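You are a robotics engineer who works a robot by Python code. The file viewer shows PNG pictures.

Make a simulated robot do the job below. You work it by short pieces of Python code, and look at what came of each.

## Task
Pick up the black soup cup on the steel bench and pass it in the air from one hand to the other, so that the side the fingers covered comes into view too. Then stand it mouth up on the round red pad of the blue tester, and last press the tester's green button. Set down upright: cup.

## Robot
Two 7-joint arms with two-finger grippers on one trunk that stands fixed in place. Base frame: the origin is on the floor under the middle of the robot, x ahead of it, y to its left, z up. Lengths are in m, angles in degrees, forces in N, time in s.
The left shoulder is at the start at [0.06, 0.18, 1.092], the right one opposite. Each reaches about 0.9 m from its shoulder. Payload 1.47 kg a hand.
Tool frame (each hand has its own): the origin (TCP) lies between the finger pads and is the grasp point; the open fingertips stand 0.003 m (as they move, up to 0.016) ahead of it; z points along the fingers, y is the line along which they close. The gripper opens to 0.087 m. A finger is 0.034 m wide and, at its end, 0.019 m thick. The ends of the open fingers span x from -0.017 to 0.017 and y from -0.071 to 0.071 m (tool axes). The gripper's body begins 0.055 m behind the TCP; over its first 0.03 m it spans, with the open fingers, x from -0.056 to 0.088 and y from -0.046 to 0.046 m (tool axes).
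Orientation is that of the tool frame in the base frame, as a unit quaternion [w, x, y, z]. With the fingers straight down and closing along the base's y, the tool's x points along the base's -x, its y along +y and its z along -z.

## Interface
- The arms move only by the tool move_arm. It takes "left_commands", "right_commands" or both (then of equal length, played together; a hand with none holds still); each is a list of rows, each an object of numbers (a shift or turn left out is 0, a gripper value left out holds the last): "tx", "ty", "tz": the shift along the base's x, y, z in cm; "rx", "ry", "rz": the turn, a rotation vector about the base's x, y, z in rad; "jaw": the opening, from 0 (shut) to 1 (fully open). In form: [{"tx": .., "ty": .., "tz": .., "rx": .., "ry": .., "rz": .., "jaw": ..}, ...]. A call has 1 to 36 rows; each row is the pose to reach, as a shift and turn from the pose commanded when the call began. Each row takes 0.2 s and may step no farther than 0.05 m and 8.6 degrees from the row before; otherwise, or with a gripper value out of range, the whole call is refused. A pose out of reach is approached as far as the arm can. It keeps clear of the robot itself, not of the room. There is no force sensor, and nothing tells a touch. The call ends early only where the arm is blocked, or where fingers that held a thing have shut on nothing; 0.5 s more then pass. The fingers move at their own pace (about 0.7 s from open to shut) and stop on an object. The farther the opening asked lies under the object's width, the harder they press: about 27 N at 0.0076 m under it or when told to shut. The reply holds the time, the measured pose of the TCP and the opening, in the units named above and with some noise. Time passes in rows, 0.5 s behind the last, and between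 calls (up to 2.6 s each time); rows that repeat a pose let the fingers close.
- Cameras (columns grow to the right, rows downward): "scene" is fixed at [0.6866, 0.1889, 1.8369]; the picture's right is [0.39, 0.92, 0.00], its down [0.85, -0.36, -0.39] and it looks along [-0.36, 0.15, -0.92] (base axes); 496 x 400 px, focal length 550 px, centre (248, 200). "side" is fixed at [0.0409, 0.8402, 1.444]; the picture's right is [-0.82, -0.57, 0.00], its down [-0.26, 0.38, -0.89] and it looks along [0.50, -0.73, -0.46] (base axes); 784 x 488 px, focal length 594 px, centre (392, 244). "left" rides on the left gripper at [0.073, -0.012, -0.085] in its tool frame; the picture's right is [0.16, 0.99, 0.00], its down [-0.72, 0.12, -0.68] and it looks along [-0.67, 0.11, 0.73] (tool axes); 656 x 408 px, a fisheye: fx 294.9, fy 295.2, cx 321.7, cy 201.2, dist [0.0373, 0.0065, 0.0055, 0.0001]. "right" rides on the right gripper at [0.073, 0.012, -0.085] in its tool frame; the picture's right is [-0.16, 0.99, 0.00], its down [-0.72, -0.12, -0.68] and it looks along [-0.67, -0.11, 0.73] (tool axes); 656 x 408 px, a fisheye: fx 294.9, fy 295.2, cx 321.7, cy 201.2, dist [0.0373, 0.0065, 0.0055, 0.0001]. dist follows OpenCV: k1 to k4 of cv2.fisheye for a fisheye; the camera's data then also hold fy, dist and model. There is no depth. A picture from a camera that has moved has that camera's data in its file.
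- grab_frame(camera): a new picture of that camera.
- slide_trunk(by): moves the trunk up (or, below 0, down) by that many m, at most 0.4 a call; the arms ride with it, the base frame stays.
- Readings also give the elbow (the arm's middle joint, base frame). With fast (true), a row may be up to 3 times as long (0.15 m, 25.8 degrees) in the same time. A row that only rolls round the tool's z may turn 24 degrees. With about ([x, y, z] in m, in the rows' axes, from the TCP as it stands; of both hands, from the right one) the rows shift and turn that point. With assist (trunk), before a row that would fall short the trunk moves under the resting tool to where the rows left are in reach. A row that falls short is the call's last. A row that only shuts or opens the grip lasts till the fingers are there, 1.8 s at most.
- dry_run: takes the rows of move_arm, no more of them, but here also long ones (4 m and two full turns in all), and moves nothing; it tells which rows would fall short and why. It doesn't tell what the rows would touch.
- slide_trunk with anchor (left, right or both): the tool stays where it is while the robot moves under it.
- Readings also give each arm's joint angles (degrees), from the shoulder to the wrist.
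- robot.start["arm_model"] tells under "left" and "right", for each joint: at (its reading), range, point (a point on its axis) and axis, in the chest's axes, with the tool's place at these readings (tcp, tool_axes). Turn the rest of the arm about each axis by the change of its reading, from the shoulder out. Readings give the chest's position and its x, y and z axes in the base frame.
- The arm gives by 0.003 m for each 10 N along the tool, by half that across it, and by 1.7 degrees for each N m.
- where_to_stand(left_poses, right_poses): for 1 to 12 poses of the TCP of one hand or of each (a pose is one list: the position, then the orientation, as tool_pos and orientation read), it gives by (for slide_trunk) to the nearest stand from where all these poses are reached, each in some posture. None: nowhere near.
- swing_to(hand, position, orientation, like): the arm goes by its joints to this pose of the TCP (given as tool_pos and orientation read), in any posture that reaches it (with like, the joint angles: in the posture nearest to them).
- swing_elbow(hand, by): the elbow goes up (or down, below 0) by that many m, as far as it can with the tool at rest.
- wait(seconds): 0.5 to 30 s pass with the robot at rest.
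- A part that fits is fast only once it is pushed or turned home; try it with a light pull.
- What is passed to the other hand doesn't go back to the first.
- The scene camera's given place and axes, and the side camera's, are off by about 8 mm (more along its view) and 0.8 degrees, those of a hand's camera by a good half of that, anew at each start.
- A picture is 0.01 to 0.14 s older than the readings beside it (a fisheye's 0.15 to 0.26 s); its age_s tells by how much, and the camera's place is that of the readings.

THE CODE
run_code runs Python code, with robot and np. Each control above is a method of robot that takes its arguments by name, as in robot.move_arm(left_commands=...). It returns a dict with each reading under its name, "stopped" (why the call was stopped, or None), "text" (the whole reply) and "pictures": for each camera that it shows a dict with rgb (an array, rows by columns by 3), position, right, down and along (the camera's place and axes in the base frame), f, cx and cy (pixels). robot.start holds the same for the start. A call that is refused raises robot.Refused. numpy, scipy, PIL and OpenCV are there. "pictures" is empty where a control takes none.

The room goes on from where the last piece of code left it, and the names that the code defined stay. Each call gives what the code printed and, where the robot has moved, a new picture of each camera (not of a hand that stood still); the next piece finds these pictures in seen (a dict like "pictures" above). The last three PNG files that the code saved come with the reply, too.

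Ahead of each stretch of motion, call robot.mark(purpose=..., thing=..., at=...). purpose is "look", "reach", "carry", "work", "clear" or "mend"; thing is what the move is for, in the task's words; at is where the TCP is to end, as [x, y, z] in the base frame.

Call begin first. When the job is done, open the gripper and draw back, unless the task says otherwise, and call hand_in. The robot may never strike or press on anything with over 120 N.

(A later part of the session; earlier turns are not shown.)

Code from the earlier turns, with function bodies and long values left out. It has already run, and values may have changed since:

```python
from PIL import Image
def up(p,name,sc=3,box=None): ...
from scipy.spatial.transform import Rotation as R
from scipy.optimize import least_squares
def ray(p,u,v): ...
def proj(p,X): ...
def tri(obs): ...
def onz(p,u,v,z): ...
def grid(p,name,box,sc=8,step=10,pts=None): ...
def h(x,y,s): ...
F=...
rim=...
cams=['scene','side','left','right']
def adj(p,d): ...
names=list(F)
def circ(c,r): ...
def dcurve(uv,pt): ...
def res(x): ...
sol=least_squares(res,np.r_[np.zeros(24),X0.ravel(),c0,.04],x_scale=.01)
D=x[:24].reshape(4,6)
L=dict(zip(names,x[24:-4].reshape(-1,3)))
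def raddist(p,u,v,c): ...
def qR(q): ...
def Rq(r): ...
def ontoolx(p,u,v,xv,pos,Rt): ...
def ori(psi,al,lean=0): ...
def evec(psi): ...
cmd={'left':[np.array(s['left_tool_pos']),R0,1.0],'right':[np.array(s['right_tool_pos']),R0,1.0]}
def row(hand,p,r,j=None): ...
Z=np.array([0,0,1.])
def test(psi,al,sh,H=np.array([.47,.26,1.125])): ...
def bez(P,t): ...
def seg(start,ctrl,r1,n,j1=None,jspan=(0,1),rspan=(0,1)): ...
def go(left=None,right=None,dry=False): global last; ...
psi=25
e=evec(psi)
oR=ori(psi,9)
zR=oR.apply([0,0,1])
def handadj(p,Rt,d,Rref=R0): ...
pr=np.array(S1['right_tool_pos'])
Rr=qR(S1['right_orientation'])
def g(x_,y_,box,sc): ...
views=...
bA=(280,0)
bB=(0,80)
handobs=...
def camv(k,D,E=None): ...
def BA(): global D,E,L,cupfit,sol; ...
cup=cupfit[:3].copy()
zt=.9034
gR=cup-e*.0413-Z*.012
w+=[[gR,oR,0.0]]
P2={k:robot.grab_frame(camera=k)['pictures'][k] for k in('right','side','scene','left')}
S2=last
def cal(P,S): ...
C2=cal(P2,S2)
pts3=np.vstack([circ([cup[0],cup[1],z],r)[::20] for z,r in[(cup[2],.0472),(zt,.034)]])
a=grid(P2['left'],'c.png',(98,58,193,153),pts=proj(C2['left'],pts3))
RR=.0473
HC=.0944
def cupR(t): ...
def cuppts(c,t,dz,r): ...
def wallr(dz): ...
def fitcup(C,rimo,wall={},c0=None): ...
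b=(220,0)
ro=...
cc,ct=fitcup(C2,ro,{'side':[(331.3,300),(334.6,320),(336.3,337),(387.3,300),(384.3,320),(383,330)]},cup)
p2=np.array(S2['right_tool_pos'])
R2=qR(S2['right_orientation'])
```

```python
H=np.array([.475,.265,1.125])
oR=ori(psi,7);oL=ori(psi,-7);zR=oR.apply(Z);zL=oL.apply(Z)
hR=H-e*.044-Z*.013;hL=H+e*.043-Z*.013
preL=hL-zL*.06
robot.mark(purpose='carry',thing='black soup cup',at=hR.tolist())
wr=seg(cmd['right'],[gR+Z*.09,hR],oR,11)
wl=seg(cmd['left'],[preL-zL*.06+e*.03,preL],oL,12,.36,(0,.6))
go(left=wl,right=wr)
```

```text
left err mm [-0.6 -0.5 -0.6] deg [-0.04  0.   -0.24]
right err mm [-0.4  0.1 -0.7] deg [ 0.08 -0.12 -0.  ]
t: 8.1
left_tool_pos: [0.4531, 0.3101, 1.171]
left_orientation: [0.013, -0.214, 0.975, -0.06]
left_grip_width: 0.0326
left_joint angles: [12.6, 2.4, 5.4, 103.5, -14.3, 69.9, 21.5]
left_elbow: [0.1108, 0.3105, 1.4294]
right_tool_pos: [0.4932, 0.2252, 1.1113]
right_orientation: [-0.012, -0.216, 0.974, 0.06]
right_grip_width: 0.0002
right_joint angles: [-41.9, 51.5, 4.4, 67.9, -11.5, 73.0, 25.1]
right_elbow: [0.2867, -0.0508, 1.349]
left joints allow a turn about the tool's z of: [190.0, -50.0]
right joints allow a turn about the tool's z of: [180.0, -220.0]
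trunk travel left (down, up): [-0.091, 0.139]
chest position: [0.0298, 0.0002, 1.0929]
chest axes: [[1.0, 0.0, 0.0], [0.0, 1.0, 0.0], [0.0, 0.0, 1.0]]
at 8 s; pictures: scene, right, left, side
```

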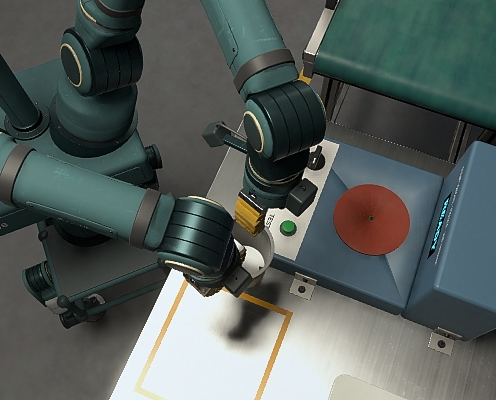

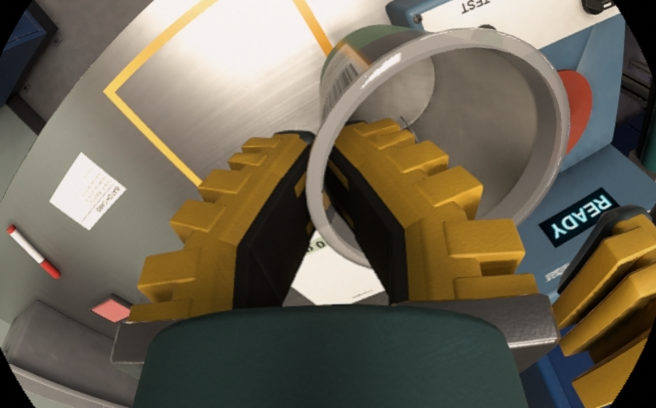

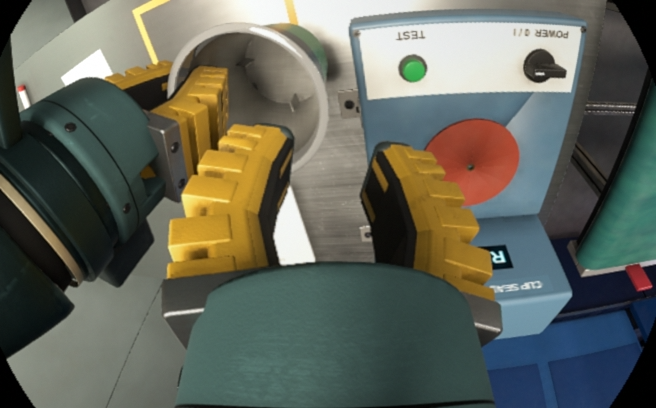

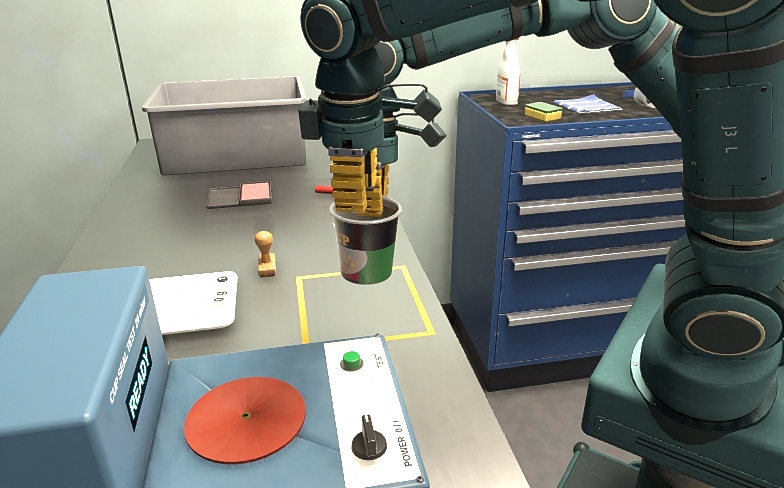

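```python
P3={k:robot.grab_frame(camera=k)['pictures'][k] for k in cams};S3=last;C3=cal(P3,S3)
p3=np.array(S3['right_tool_pos']);R3=qR(S3['right_orientation']);pl3=np.array(S3['left_tool_pos']);Rl3=qR(S3['left_orientation'])
cpred=p3+R3.apply(R2.inv().apply(cc-p2));print(cpred)
def model(c,t): return np.vstack([cuppts(c,t,0,RR)[::20],cuppts(c,t,-HC,.0345)[::20]])
pts3=np.vstack([model(cpred,[0,0]),np.array(list(L.values()))])
grid(P3['left'],'a.png',(120,0,500,260),sc=4,step=20,pts=proj(C3['left'],pts3))
a=grid(P3['scene'],None,(180,170,300,320),sc=6,pts=proj(C3['scene'],pts3));b=grid(P3['side'],None,(305,140,425,290),sc=6,pts=proj(C3['side'],pts3))
Image.fromarray(np.hstack([a,b])).save('b.png')
grid(P3['left'],'c.png',(330,0,610,230),sc=5,step=20,pts=proj(C3['left'],pts3))
```

```text
[0.4723 0.2653 1.1248]
at 8 s; pictures: a.png, b.png, c.png
```

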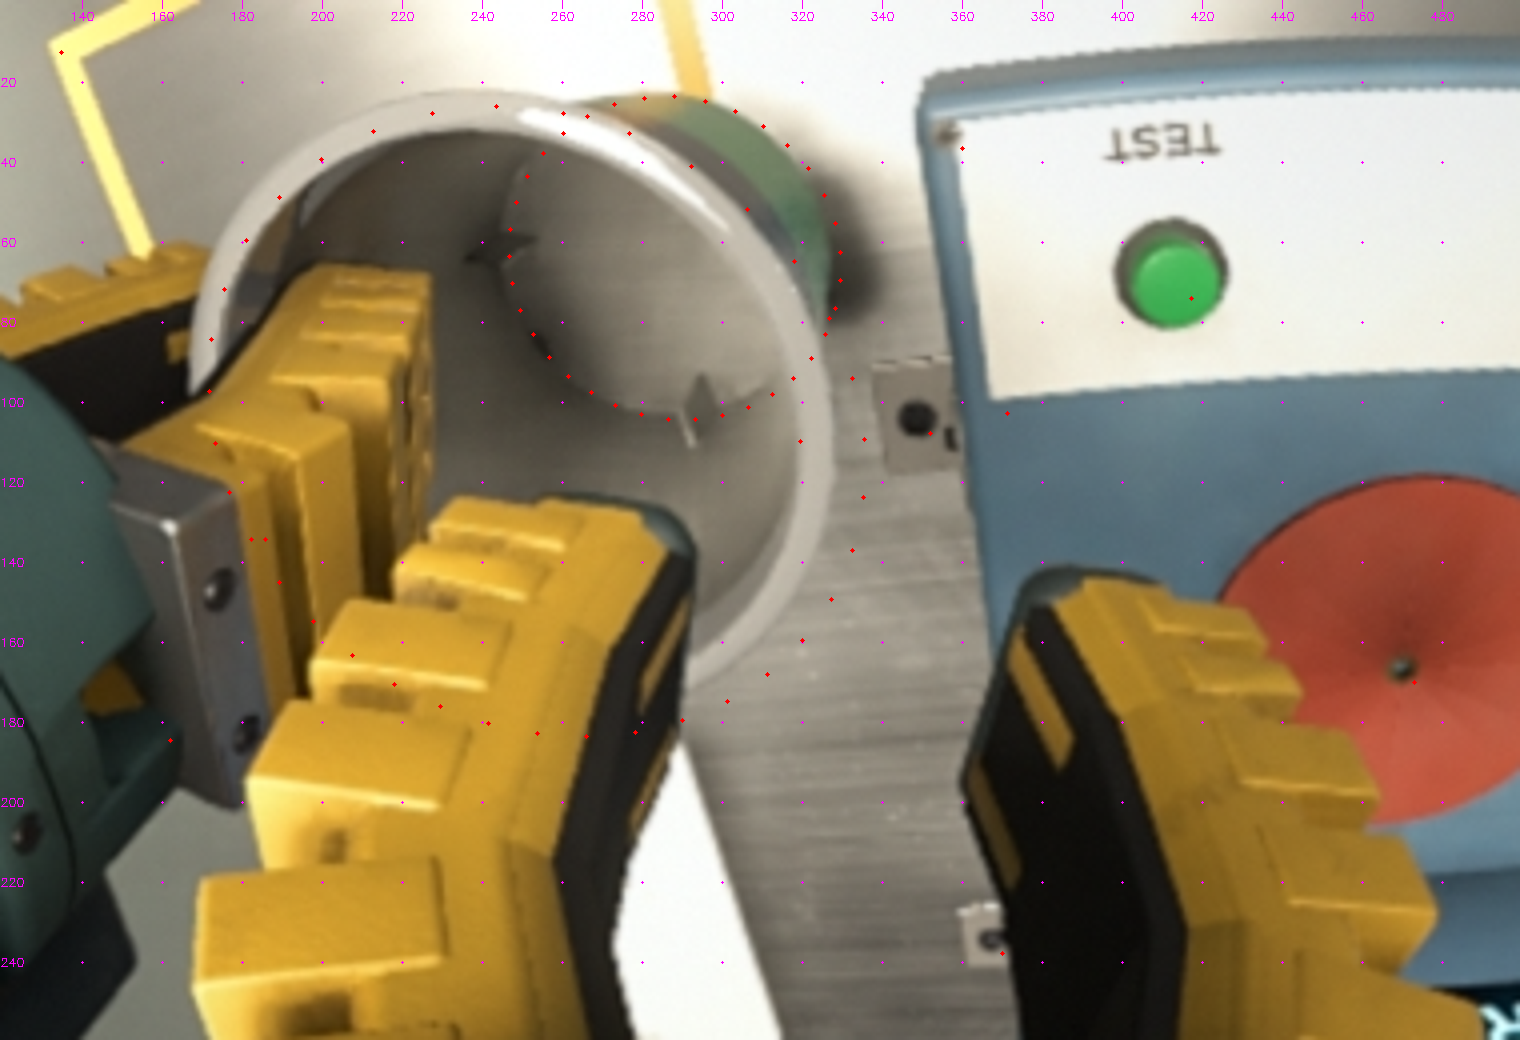

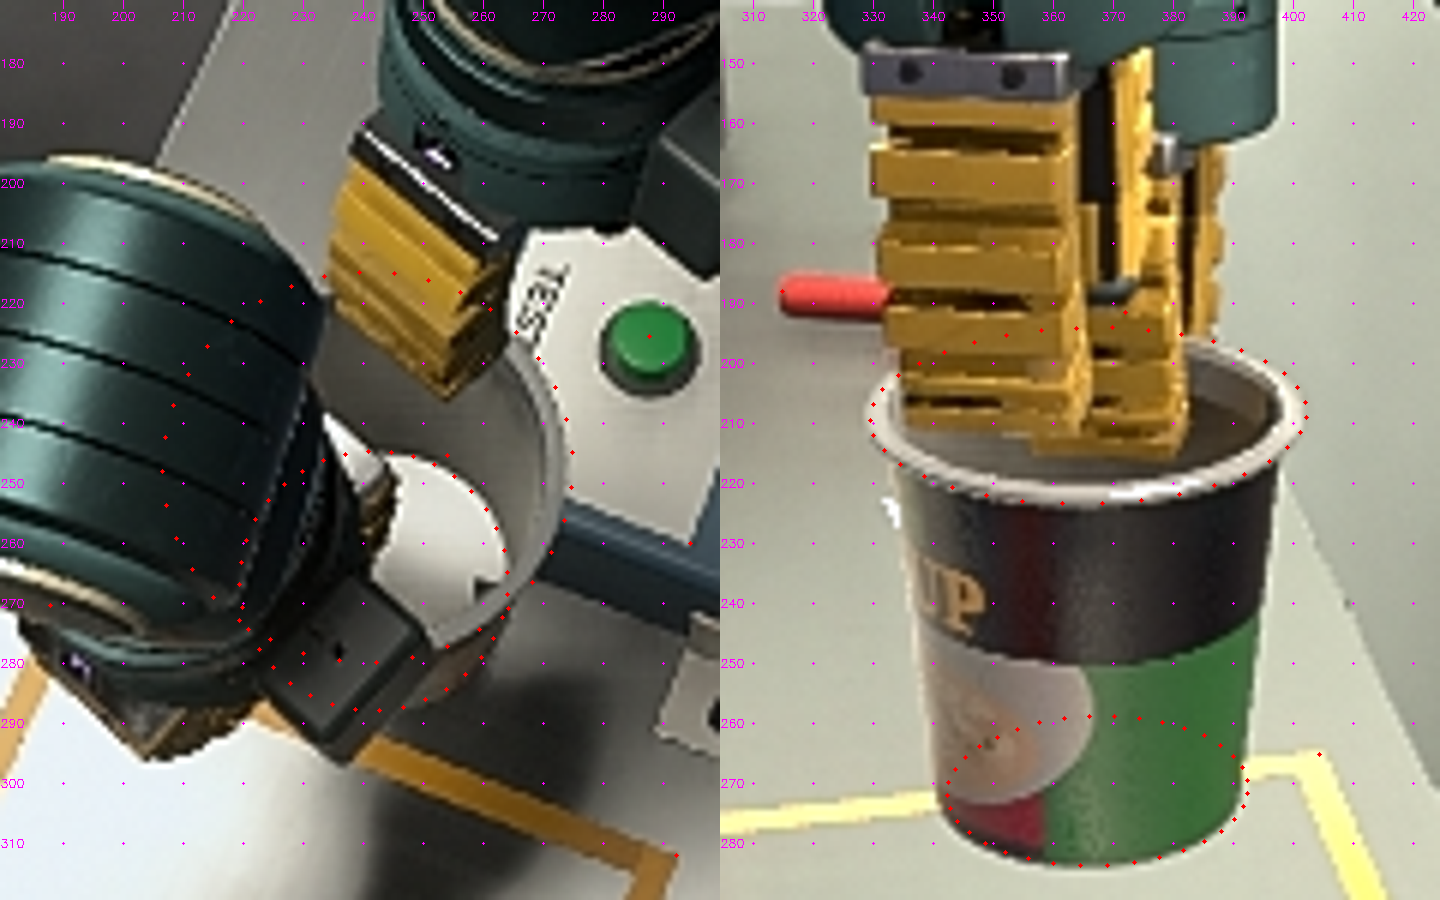

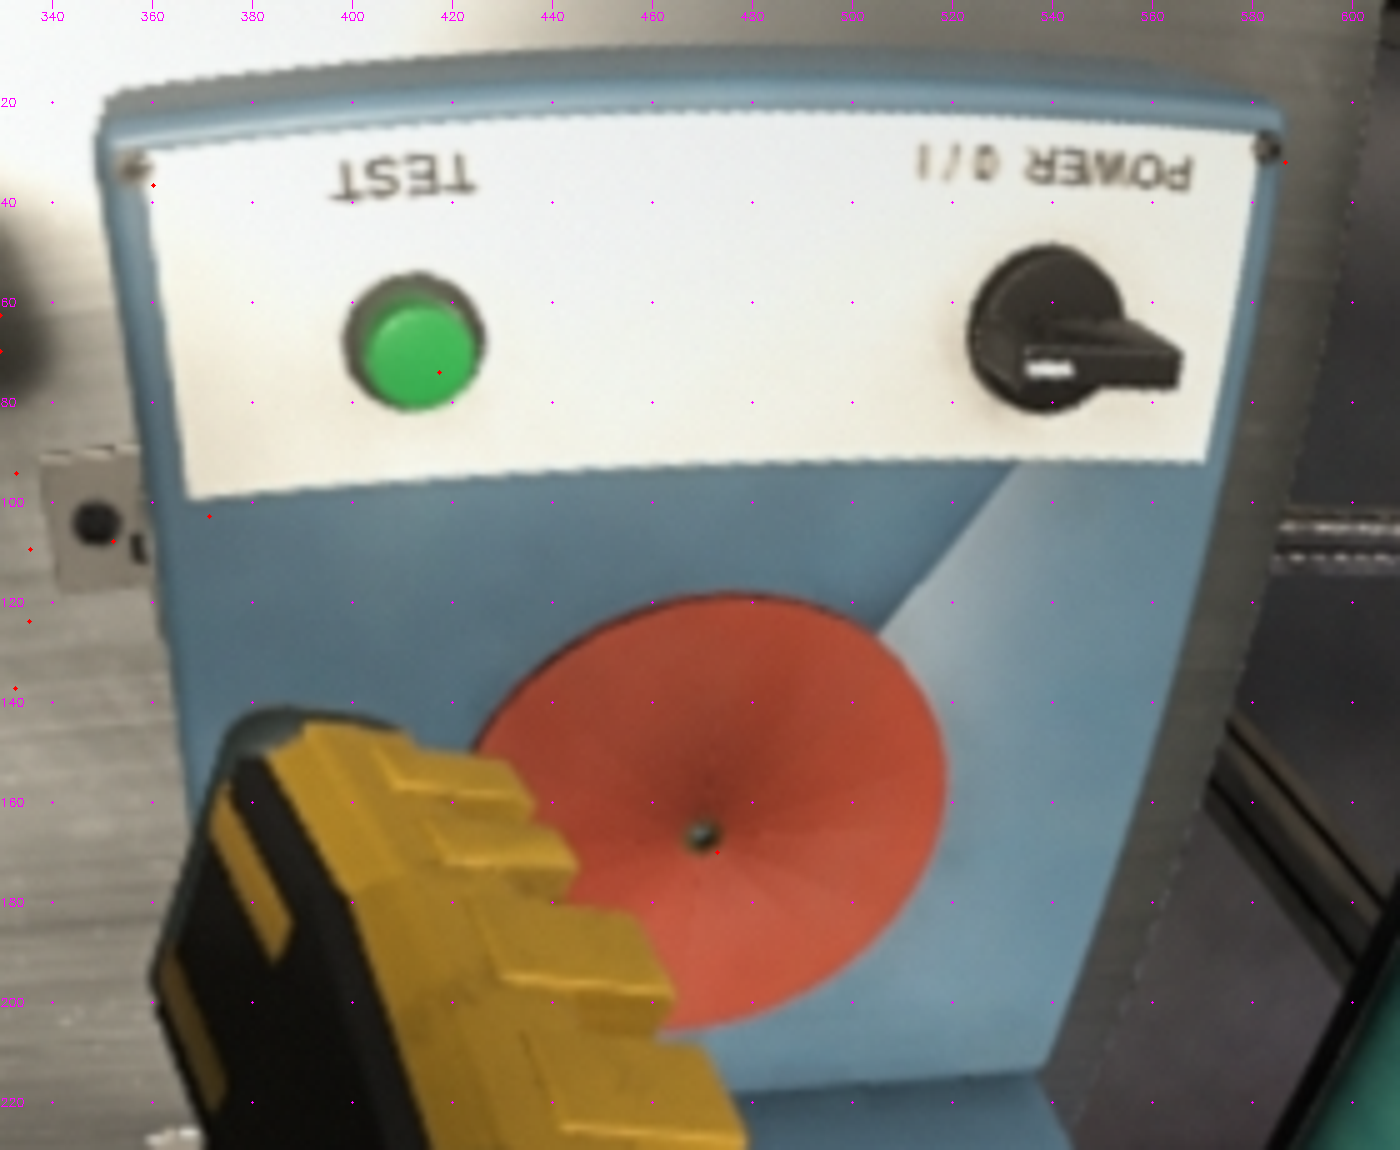

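```python
views['l3']=(P3['left'],2,Rl3);views['r2']=(P2['right'],3,R2)
a_=(120,0);c_=(330,0)
F['tC']['l3']=g(48,42,a_,4);F['screw1']['l3']=g(133,166,c_,5);F['screw2']['l3']=g(1268,148,c_,5);F['btn']['l3']=g(420,356,c_,5);F['wcorner']['l3']=g(188,499,c_,5)
F['pad']['l3']=g(702,835,c_,5);F['bolt1']['l3']=g(97,524,c_,5);F['bolt2']['l3']=g(992,940,a_,4)
F['screw1']['r2']=g(1400,105,(220,0),4);F['wcorner']['r2']=g(1399,567,(220,0),4)
F['wcorner'].pop('r2')
sym=[('l3',pl3,Rl3,g(553,858,a_,4),g(1184,922,a_,4)),('l3',pl3,Rl3,g(612,647,a_,4),g(1118,715,a_,4)),('l3',pl3,Rl3,g(668,550,a_,4),g(1055,603,a_,4)),
('r1',pr,Rr,g(950,395,bB,4),g(505,630,bA,4)),('r1',pr,Rr,g(1018,270,bB,4),g(430,517,bA,4)),('r2',p2,R2,g(67,985,(220,0),4),g(745,915,(220,0),4)),('r2',p2,R2,g(238,715,(220,0),4),g(565,675,(220,0),4))]
def symres(D,pr_=False):
    r=[]
    for k,p,Rt,u1,u2 in sym:
        c=camv(k,D);A=ontoolx(c,*u1,.017,p,Rt);B=ontoolx(c,*u2,.017,p,Rt)
        if pr_:print(k,A,B)
        r+=[(A[1]+B[1])/2/.001,(A[2]-B[2])/.002]
    return r
symres(D,True)
import inspect
def BA():
    global D,L,cupfit,E,sol
    hv=[k for k in views if views[k][2] is not None];nh=len(hv)*6
    def unpack(x): return x[:24].reshape(4,6),dict(zip(hv,x[24:24+nh].reshape(-1,6))),x[24+nh:-4].reshape(-1,3),x[-4:]
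    def res(x):
        D,E,X,c=unpack(x);C={k:camv(k,D,E) for k in views};r=symres(D)
        for i in range(4):
            f=1 if i<2 else .7
            r+=list(D[i,:3]/(.007*f))+list(D[i,3:]/np.radians(.6*f))
        for k in hv: r+=list(E[k][:3]/.0006)+list(E[k][3:]/np.radians(.12))
        for n,Xi in zip(names,X):
            for k,uv in F[n].items(): r+=list((proj(C[k],Xi)[0]-uv)/(.7 if n not in('tower','pen1','pen2') else 2))
        for k,pts in rim.items():
            uv=proj(C[k],circ(c[:3],c[3]));r+=[dcurve(uv,np.array(pt))/.9 for pt in pts]
        for k,Xh,uv,sg in handobs: r+=list((proj(C[k],Xh)[0]-uv)/sg)
        z_=[X[names.index(n),2] for n in('tA','tB','tC','tD')];r+=list((z_-np.mean(z_))/.0005)
        r+=[(X[names.index('screw1'),2]-X[names.index('screw2'),2])/.0005,(X[names.index('bolt1'),2]-X[names.index('bolt2'),2])/.0005]
        return np.array(r)
    sol=least_squares(res,np.r_[D.ravel(),np.zeros(nh),np.array([L[n] for n in names]).ravel(),cup,.047],x_scale=.01,loss='soft_l1',f_scale=2)
    D,E,X,cupfit=unpack(sol.x);L=dict(zip(names,X));sd=np.sqrt(np.diag(np.linalg.inv(sol.jac.T@sol.jac)))
    print(D,sol.cost,len(sol.fun),np.abs(sol.fun).max())
    for n in names[:9]:print(n,L[n],unpack(sd)[2][names.index(n)])
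    print('rim',cupfit,sd[-4:]);print(np.round(sol.fun[-6-2*len(handobs):-6],1))
BA();symres(D,True)
C3=cal(P3,S3)
ro3={'left':[g(*q,a_,4) for q in[(188,370),(205,265),(270,167),(370,105),(470,88),(580,104),(680,155),(770,245),(820,340),(833,440),(815,560),(770,635),(710,682)]],
'right':ro['right'],'side':[(329,209),(402,208),(365,223.6),(340,219.5),(390,219.5),(390,198)],'scene':[(274,247),(268.5,229.5),(268,265),(256,276)]}
cc3,ct3=fitcup(C3,ro3,{'side':[(333.8,220),(336.5,240),(340.5,270),(397.5,220),(395,240),(391.7,270)]},cpred)
print('in right',R3.inv().apply(cc3-p3),'radial',(cc3-p3)@e)
ro3.pop('right');cc3b,ct3b=fitcup(C3,ro3,{'side':[(333.8,220),(336.5,240),(340.5,270),(397.5,220),(395,240),(391.7,270)]},cpred)
print('in right',R3.inv().apply(cc3b-p3),'radial',(cc3b-p3)@e)
```

```text
l3 [ 0.017  -0.0224 -0.0348] [ 0.017   0.0239 -0.0341]
l3 [ 0.017  -0.0216 -0.0096] [ 0.017   0.0234 -0.0094]
l3 [ 0.017  -0.0185  0.0073] [0.017  0.0203 0.008 ]
r1 [ 0.017  -0.0194 -0.0115] [ 0.017   0.0295 -0.0115]
r1 [ 0.017  -0.0172  0.005 ] [0.017  0.0271 0.0052]
r2 [ 0.017  -0.0137 -0.0391] [ 0.017   0.0226 -0.039 ]
r2 [ 0.017  -0.0064 -0.0171] [ 0.017   0.0154 -0.0172]
[[ 0.0162 -0.0075  0.0172 -0.0047  0.0015  0.0054]
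 [ 0.0028 -0.008  -0.0074  0.0032 -0.0037 -0.005 ]
 [-0.0013 -0.0016  0.0064 -0.0019 -0.0047 -0.    ]
 [ 0.0103 -0.0047 -0.0069  0.0001  0.0006 -0.0023]] 29.84030342930321 245 2.4567498995492416
pad [0.4651 0.5091 0.9636] [0.0014 0.0012 0.0018]
btn [0.4241 0.3681 0.9719] [0.0012 0.001  0.0017]
tA [0.4098 0.1834 0.9009] [0.0014 0.0014 0.0022]
tB [0.5504 0.324  0.901 ] [0.0016 0.0013 0.0023]
tC [0.565  0.0294 0.9011] [0.0015 0.0014 0.0023]
tD [0.7071 0.1706 0.9009] [0.002  0.0015 0.0023]
screw1 [0.4314 0.3023 0.9624] [0.0011 0.0009 0.0017]
screw2 [0.2581 0.4744 0.9622] [0.0017 0.0015 0.0017]
wcorner [0.4815 0.3552 0.9605] [0.0012 0.001  0.0018]
rim [0.5058 0.2465 0.9957 0.0477] [0.0011 0.0007 0.0017 0.0003]
[-0.6  0.1  0.2 -0.   0.   0.1  0.3 -0.6 -0.2  0.7]
l3 [ 0.017  -0.0227 -0.0375] [ 0.017   0.0223 -0.037 ]
l3 [ 0.017  -0.0219 -0.0131] [ 0.017   0.0219 -0.0131]
l3 [ 0.017  -0.0188  0.0033] [0.017  0.0188 0.0037]
r1 [ 0.017  -0.0238 -0.0118] [ 0.017   0.0244 -0.0119]
r1 [ 0.017  -0.0216  0.0044] [0.017  0.0221 0.0045]
r2 [ 0.017  -0.0182 -0.039 ] [ 0.017   0.0176 -0.039 ]
r2 [ 0.017  -0.0109 -0.0173] [ 0.017   0.0105 -0.0175]
cup [0.4755 0.2606 1.1236] tilt [ 1.1144 -1.8775] res [-0.2  0.   0.1  0.2  0.3  0.7  0.9  1.1  1.3  0.8  1.2  1.3  0.8  2.   2.5  0.9  0.3  0.1 -0.5 -0.3 -0.   1.6  2.3  1.6  2.9  1.7  1.5  2.  -0.3
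  1.6  2.7  0.2 -0.9  0.7  1.4 -0.5 -0.4  0.8  0.4 -0.2 -0.3  0.3  1.9]
in right [ 0.001   0.0407 -0.0074] radial 0.03951099567591224
cup [0.475  0.2618 1.1232] tilt [ 0.3769 -1.4557] res [ 0.7  0.9  0.8  0.7  0.5  0.4  0.2  0.1  0.1 -0.5  0.1  0.6  0.4  1.4 -0.1  0.1  0.8 -0.5 -0.5 -0.3  0.2 -1.  -0.2  0.5  0.5  0.6 -0.3 -0.1  0.8]
in right [ 0.001   0.042  -0.0068] radial 0.04083018449674552
at 8 s; pictures: none, as the robot has not moved
```

```python
Hc=(cc3+cc3b)/2
hL=Hc+e*.0405-Z*.013
robot.mark(purpose='reach',thing='black soup cup (take it over from the right hand)',at=hL.tolist())
w=seg(cmd['left'],[hL-zL*.04,hL],oL,7)
w+=[[hL,oL,0.0]]
go(left=w)
```

```text
left err mm [0.4 1.7 0.2] deg [ 0.19 -0.04  0.13]
t: 10.8
left_tool_pos: [0.4585, 0.2996, 1.1106]
left_orientation: [0.014, -0.217, 0.974, -0.058]
left_grip_width: 0.0001
left_joint angles: [13.0, 6.0, 4.6, 109.9, -15.8, 60.0, 23.6]
left_elbow: [0.1354, 0.3164, 1.4238]
right_tool_pos: [0.4938, 0.225, 1.1105]
right_orientation: [-0.014, -0.216, 0.975, 0.058]
right_grip_width: 0.0002
right_joint angles: [-41.9, 51.4, 4.4, 67.9, -11.6, 73.0, 25.2]
right_elbow: [0.2867, -0.0508, 1.349]
left joints allow a turn about the tool's z of: [200.0, -60.0]
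trunk travel left (down, up): [-0.091, 0.139]
chest position: [0.0298, 0.0002, 1.0929]
chest axes: [[1.0, 0.0, 0.0], [0.0, 1.0, 0.0], [0.0, 0.0, 1.0]]
at 11 s; pictures: scene, left, side
```

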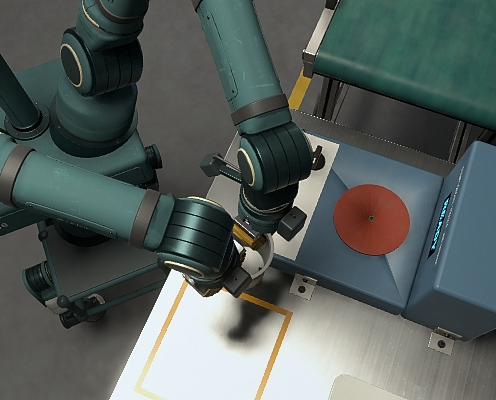

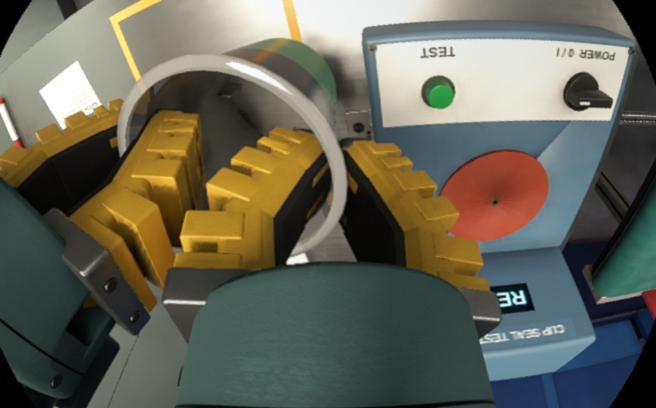

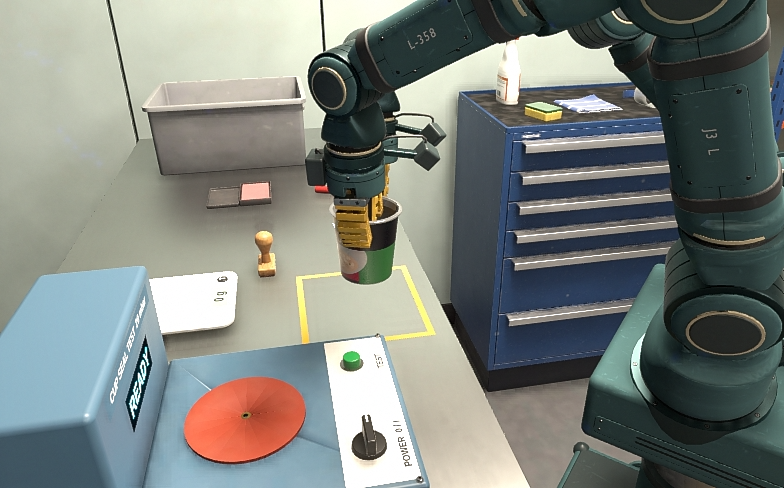

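```python
endR=np.array([.50,.08,1.20])
robot.mark(purpose='clear',thing='black soup cup (let go with the right hand)',at=endR.tolist())
st=[hR,oR,.34]
w=[st]+seg(st,[hR-zR*.08,hR-zR*.09-e*.02,endR],oR,10)
go(right=w)
P4={k:robot.grab_frame(camera=k)['pictures'][k] for k in cams};S4=last;C4=cal(P4,S4)
pts3=model(Hc,(ct3+ct3b)/2)
grid(P4['left'],'a.png',(100,0,480,280),sc=4,step=20,pts=proj(C4['left'],pts3))
a=grid(P4['scene'],None,(180,170,300,320),sc=6,pts=proj(C4['scene'],pts3));b=grid(P4['side'],None,(305,140,425,290),sc=6,pts=proj(C4['side'],pts3))
Image.fromarray(np.hstack([a,b])).save('b.png')
```

```text
right err mm [ 1.5 -1.3 -1.3] deg [-0.2   0.05 -0.01]
t: 13.9
left_tool_pos: [0.4592, 0.2976, 1.1105]
left_orientation: [0.013, -0.216, 0.975, -0.058]
left_grip_width: 0.0001
left_joint angles: [12.9, 6.0, 4.6, 110.0, -15.8, 59.9, 23.5]
left_elbow: [0.1354, 0.3164, 1.4238]
right_tool_pos: [0.5015, 0.0787, 1.1987]
right_orientation: [-0.014, -0.216, 0.975, 0.058]
right_grip_width: 0.0314
right_joint angles: [-33.7, 32.9, 3.6, 78.3, -11.3, 79.8, 15.5]
right_elbow: [0.2478, -0.1566, 1.4041]
right joints allow a turn about the tool's z of: [210.0, -210.0]
trunk travel left (down, up): [-0.091, 0.139]
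chest position: [0.0298, 0.0003, 1.0929]
chest axes: [[1.0, 0.0, 0.0], [0.0, 1.0, -0.0001], [0.0, 0.0001, 1.0]]
at 14 s; pictures: scene, right, side, a.png, b.png
```

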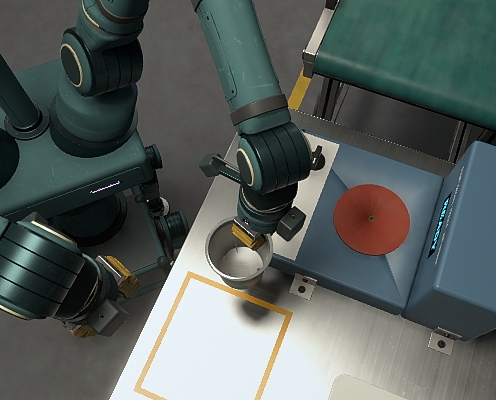

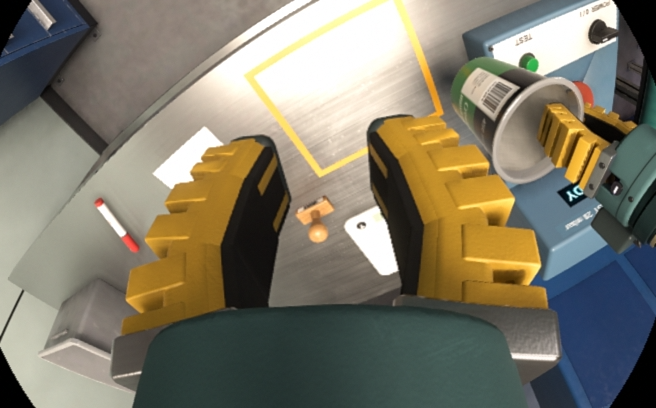

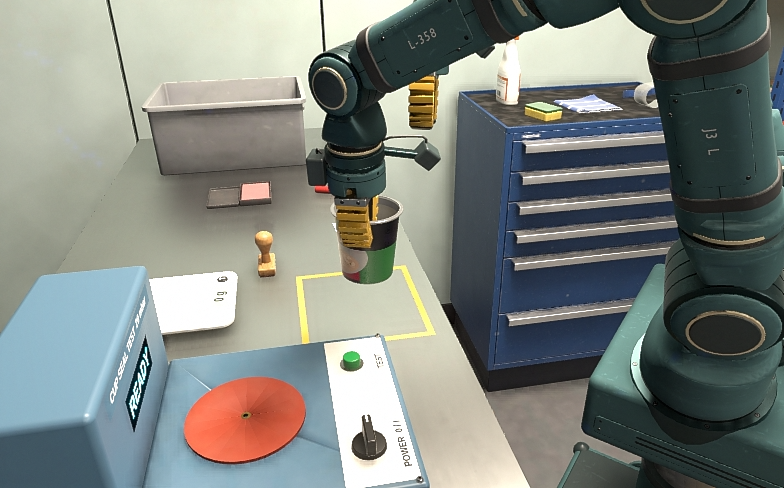

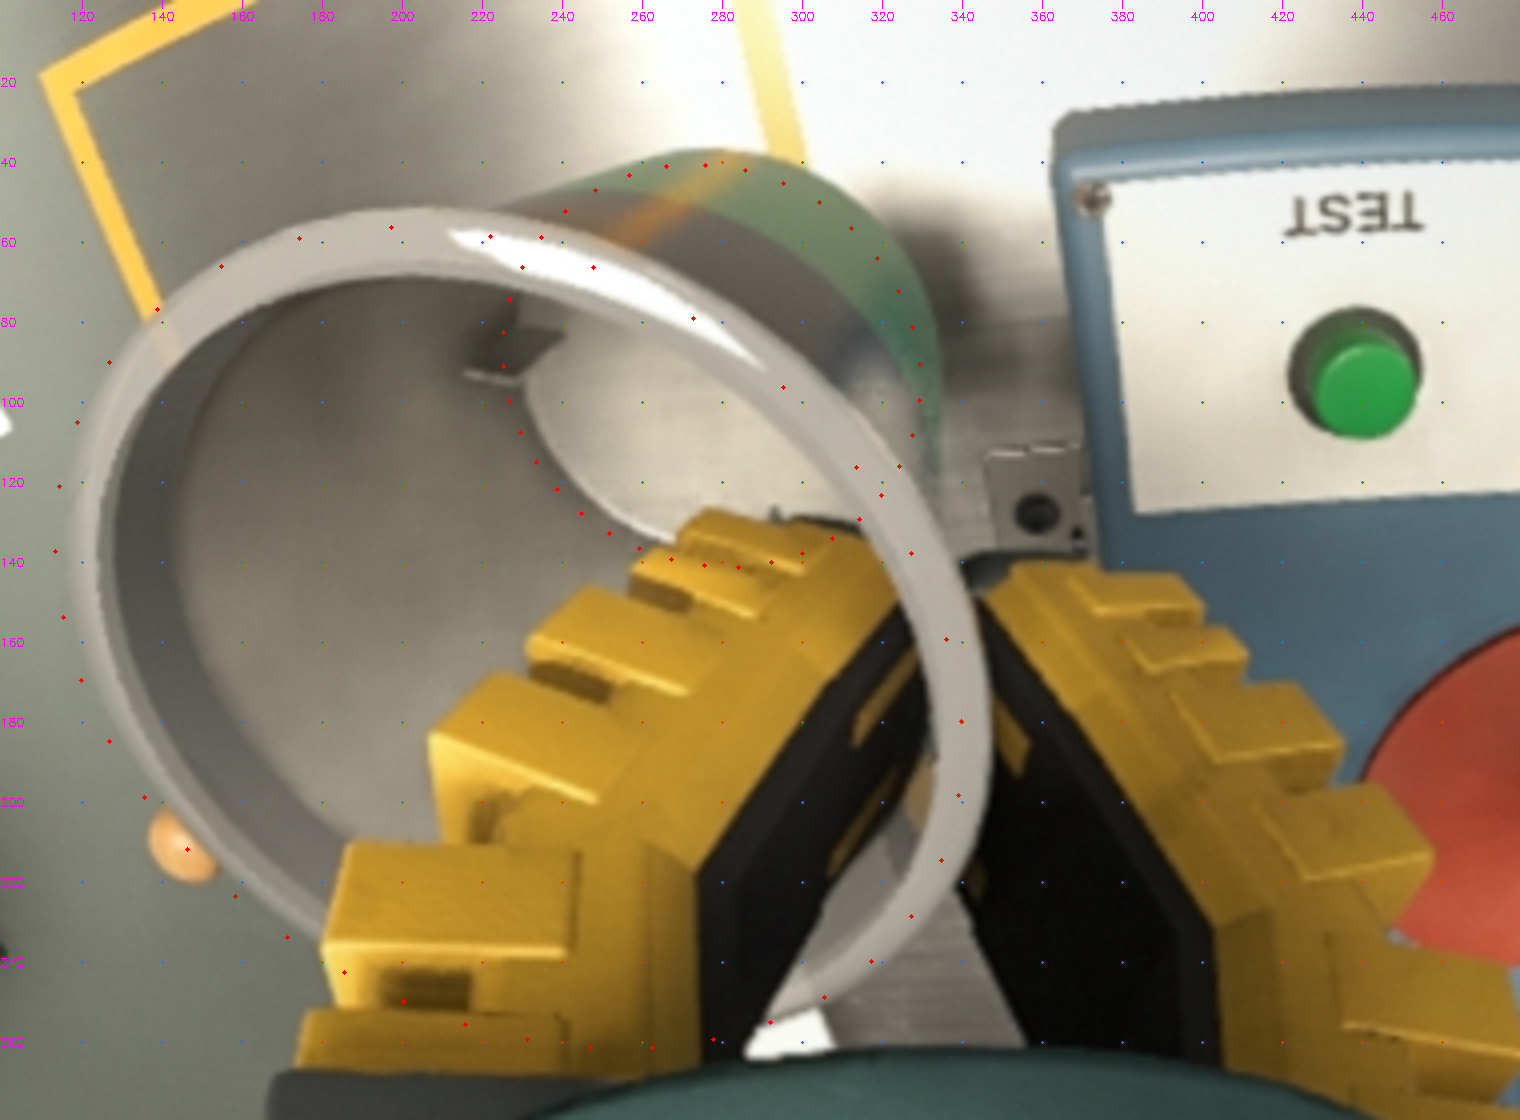

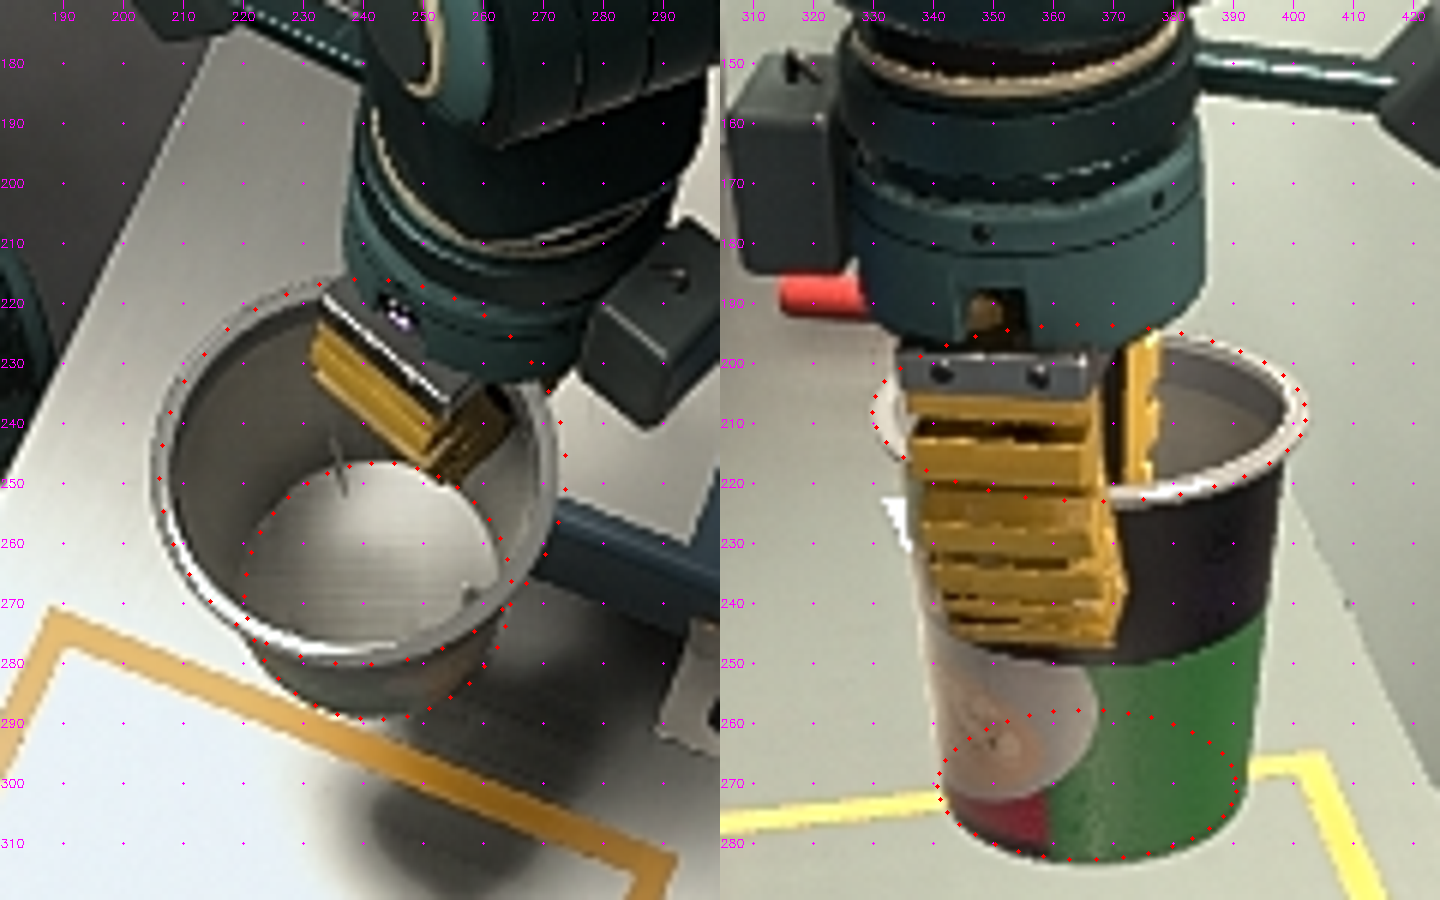

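```python
pl4=np.array(S4['left_tool_pos']);Rl4=qR(S4['left_orientation']);a4=(100,0)
views['l4']=(P4['left'],2,Rl4)
F['tC']['l4']=g(37,72,a4,4);F['screw1']['l4']=g(1094,200,a4,4);F['btn']['l4']=g(1366,390,a4,4);F['wcorner']['l4']=g(1135,514,a4,4);F['bolt1']['l4']=g(1037,514,a4,4)
sym+=[('l4',pl4,Rl4,g(696,872,a4,4),g(1215,925,a4,4)),('l4',pl4,Rl4,g(825,680,a4,4),g(1067,712,a4,4))]
BA();symres(D,True);C4=cal(P4,S4)
ro4={'left':[g(*q,a4,4) for q in[(68,545),(85,420),(150,310),(280,233),(430,206),(570,225),(700,280),(830,385),(935,520),(982,640),(992,750),(965,870),(900,950),(810,1005),(105,720),(170,820),(260,908)]],
'side':[(329.8,208),(403,207.5),(375,223),(390,219),(390,197.3),(378,194.5)],'scene':[(204.5,248),(272.5,248),(239,280.3),(214,224.5),(230,216),(214,271),(263,270.5)]}
cc4,ct4=fitcup(C4,ro4,{'side':[(337.2,240),(341.3,270),(398.3,220),(395.8,240),(392.5,270)]},Hc)
ro4b=dict(ro4);ro4b.pop('left')
fitcup(C4,ro4b,{'side':[(337.2,240),(341.3,270),(398.3,220),(395.8,240),(392.5,270)]},Hc)
pts3=model(cc4,ct4)
grid(P4['right'],'a.png',(430,20,630,200),sc=6,step=20,pts=proj(C4['right'],np.vstack([pts3,L['btn']])))
grid(P4['left'],'c.png',(100,0,600,280),sc=3,step=20,pts=proj(C4['left'],np.vstack([pts3,circ(L['pad'],.066)[::20],L['pad']])))
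a=grid(P4['scene'],None,(180,170,300,320),sc=6,pts=proj(C4['scene'],pts3));b=grid(P4['side'],None,(305,140,425,290),sc=6,pts=proj(C4['side'],pts3))
Image.fromarray(np.hstack([a,b])).save('b.png')
```

```text
[[ 0.0152 -0.0071  0.0159 -0.0051  0.0012  0.0052]
 [ 0.0039 -0.0089 -0.0077  0.0032 -0.0025 -0.0053]
 [-0.0013 -0.0027  0.0052 -0.0014 -0.0054  0.0001]
 [ 0.0101 -0.0045 -0.0071  0.0003  0.0013 -0.0029]] 36.89658623125839 265 2.269567069641825
pad [0.4648 0.5085 0.9637] [0.0013 0.0012 0.0018]
btn [0.4239 0.368  0.9721] [0.0011 0.001  0.0017]
tA [0.4096 0.1835 0.9009] [0.0013 0.0014 0.0022]
tB [0.5499 0.3238 0.901 ] [0.0015 0.0013 0.0022]
tC [0.5644 0.0296 0.9011] [0.0014 0.0013 0.0022]
tD [0.7063 0.1707 0.9009] [0.002  0.0015 0.0022]
screw1 [0.4311 0.3024 0.9625] [0.0011 0.0009 0.0017]
screw2 [0.2583 0.4739 0.9623] [0.0016 0.0015 0.0017]
wcorner [0.4811 0.3551 0.9606] [0.0011 0.0009 0.0018]
rim [0.5053 0.2465 0.9957 0.0476] [0.0011 0.0007 0.0017 0.0003]
[-0.7  0.1  0.1 -0.  -0.1  0.1  0.3 -0.6 -0.2  0.6]
l3 [ 0.017  -0.0238 -0.0362] [ 0.017   0.0213 -0.0357]
l3 [ 0.017  -0.0229 -0.0118] [ 0.017   0.0208 -0.0119]
l3 [ 0.017  -0.0198  0.0045] [0.017  0.0178 0.0049]
r1 [ 0.017  -0.0238 -0.0112] [ 0.017   0.0247 -0.0114]
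r1 [ 0.017  -0.0216  0.0051] [0.017  0.0223 0.0051]
r2 [ 0.017  -0.0182 -0.0386] [ 0.017   0.0178 -0.0386]
r2 [ 0.017  -0.0108 -0.0168] [ 0.017   0.0107 -0.017 ]
l4 [ 0.017  -0.0164 -0.0364] [ 0.017   0.0201 -0.036 ]
l4 [ 0.017  -0.0088 -0.0138] [ 0.017   0.0114 -0.0138]
cup [0.4731 0.2609 1.1232] tilt [ 1.2201 -1.4002] res [-0.8 -0.6 -0.3 -0.7  0.   0.8  1.1  0.7  1.   0.9  0.6  0.7 -0.3 -1.   0.4  0.4  0.1  2.3 -0.6  0.1 -2.   0.4  0.7  1.5 -1.2  1.6  2.   0.6  2.4
  0.8  1.   0.4 -1.2 -0.7  0.6]
cup [0.474  0.2601 1.1234] tilt [ 1.3126 -1.074 ] res [ 2.  -0.5  1.4 -0.6 -0.2  0.1  1.  -0.8  0.2  2.4  1.5  1.   0.2  1.   0.6 -0.8 -0.5  0.7]
at 14 s; pictures: a.png, c.png, b.png
```

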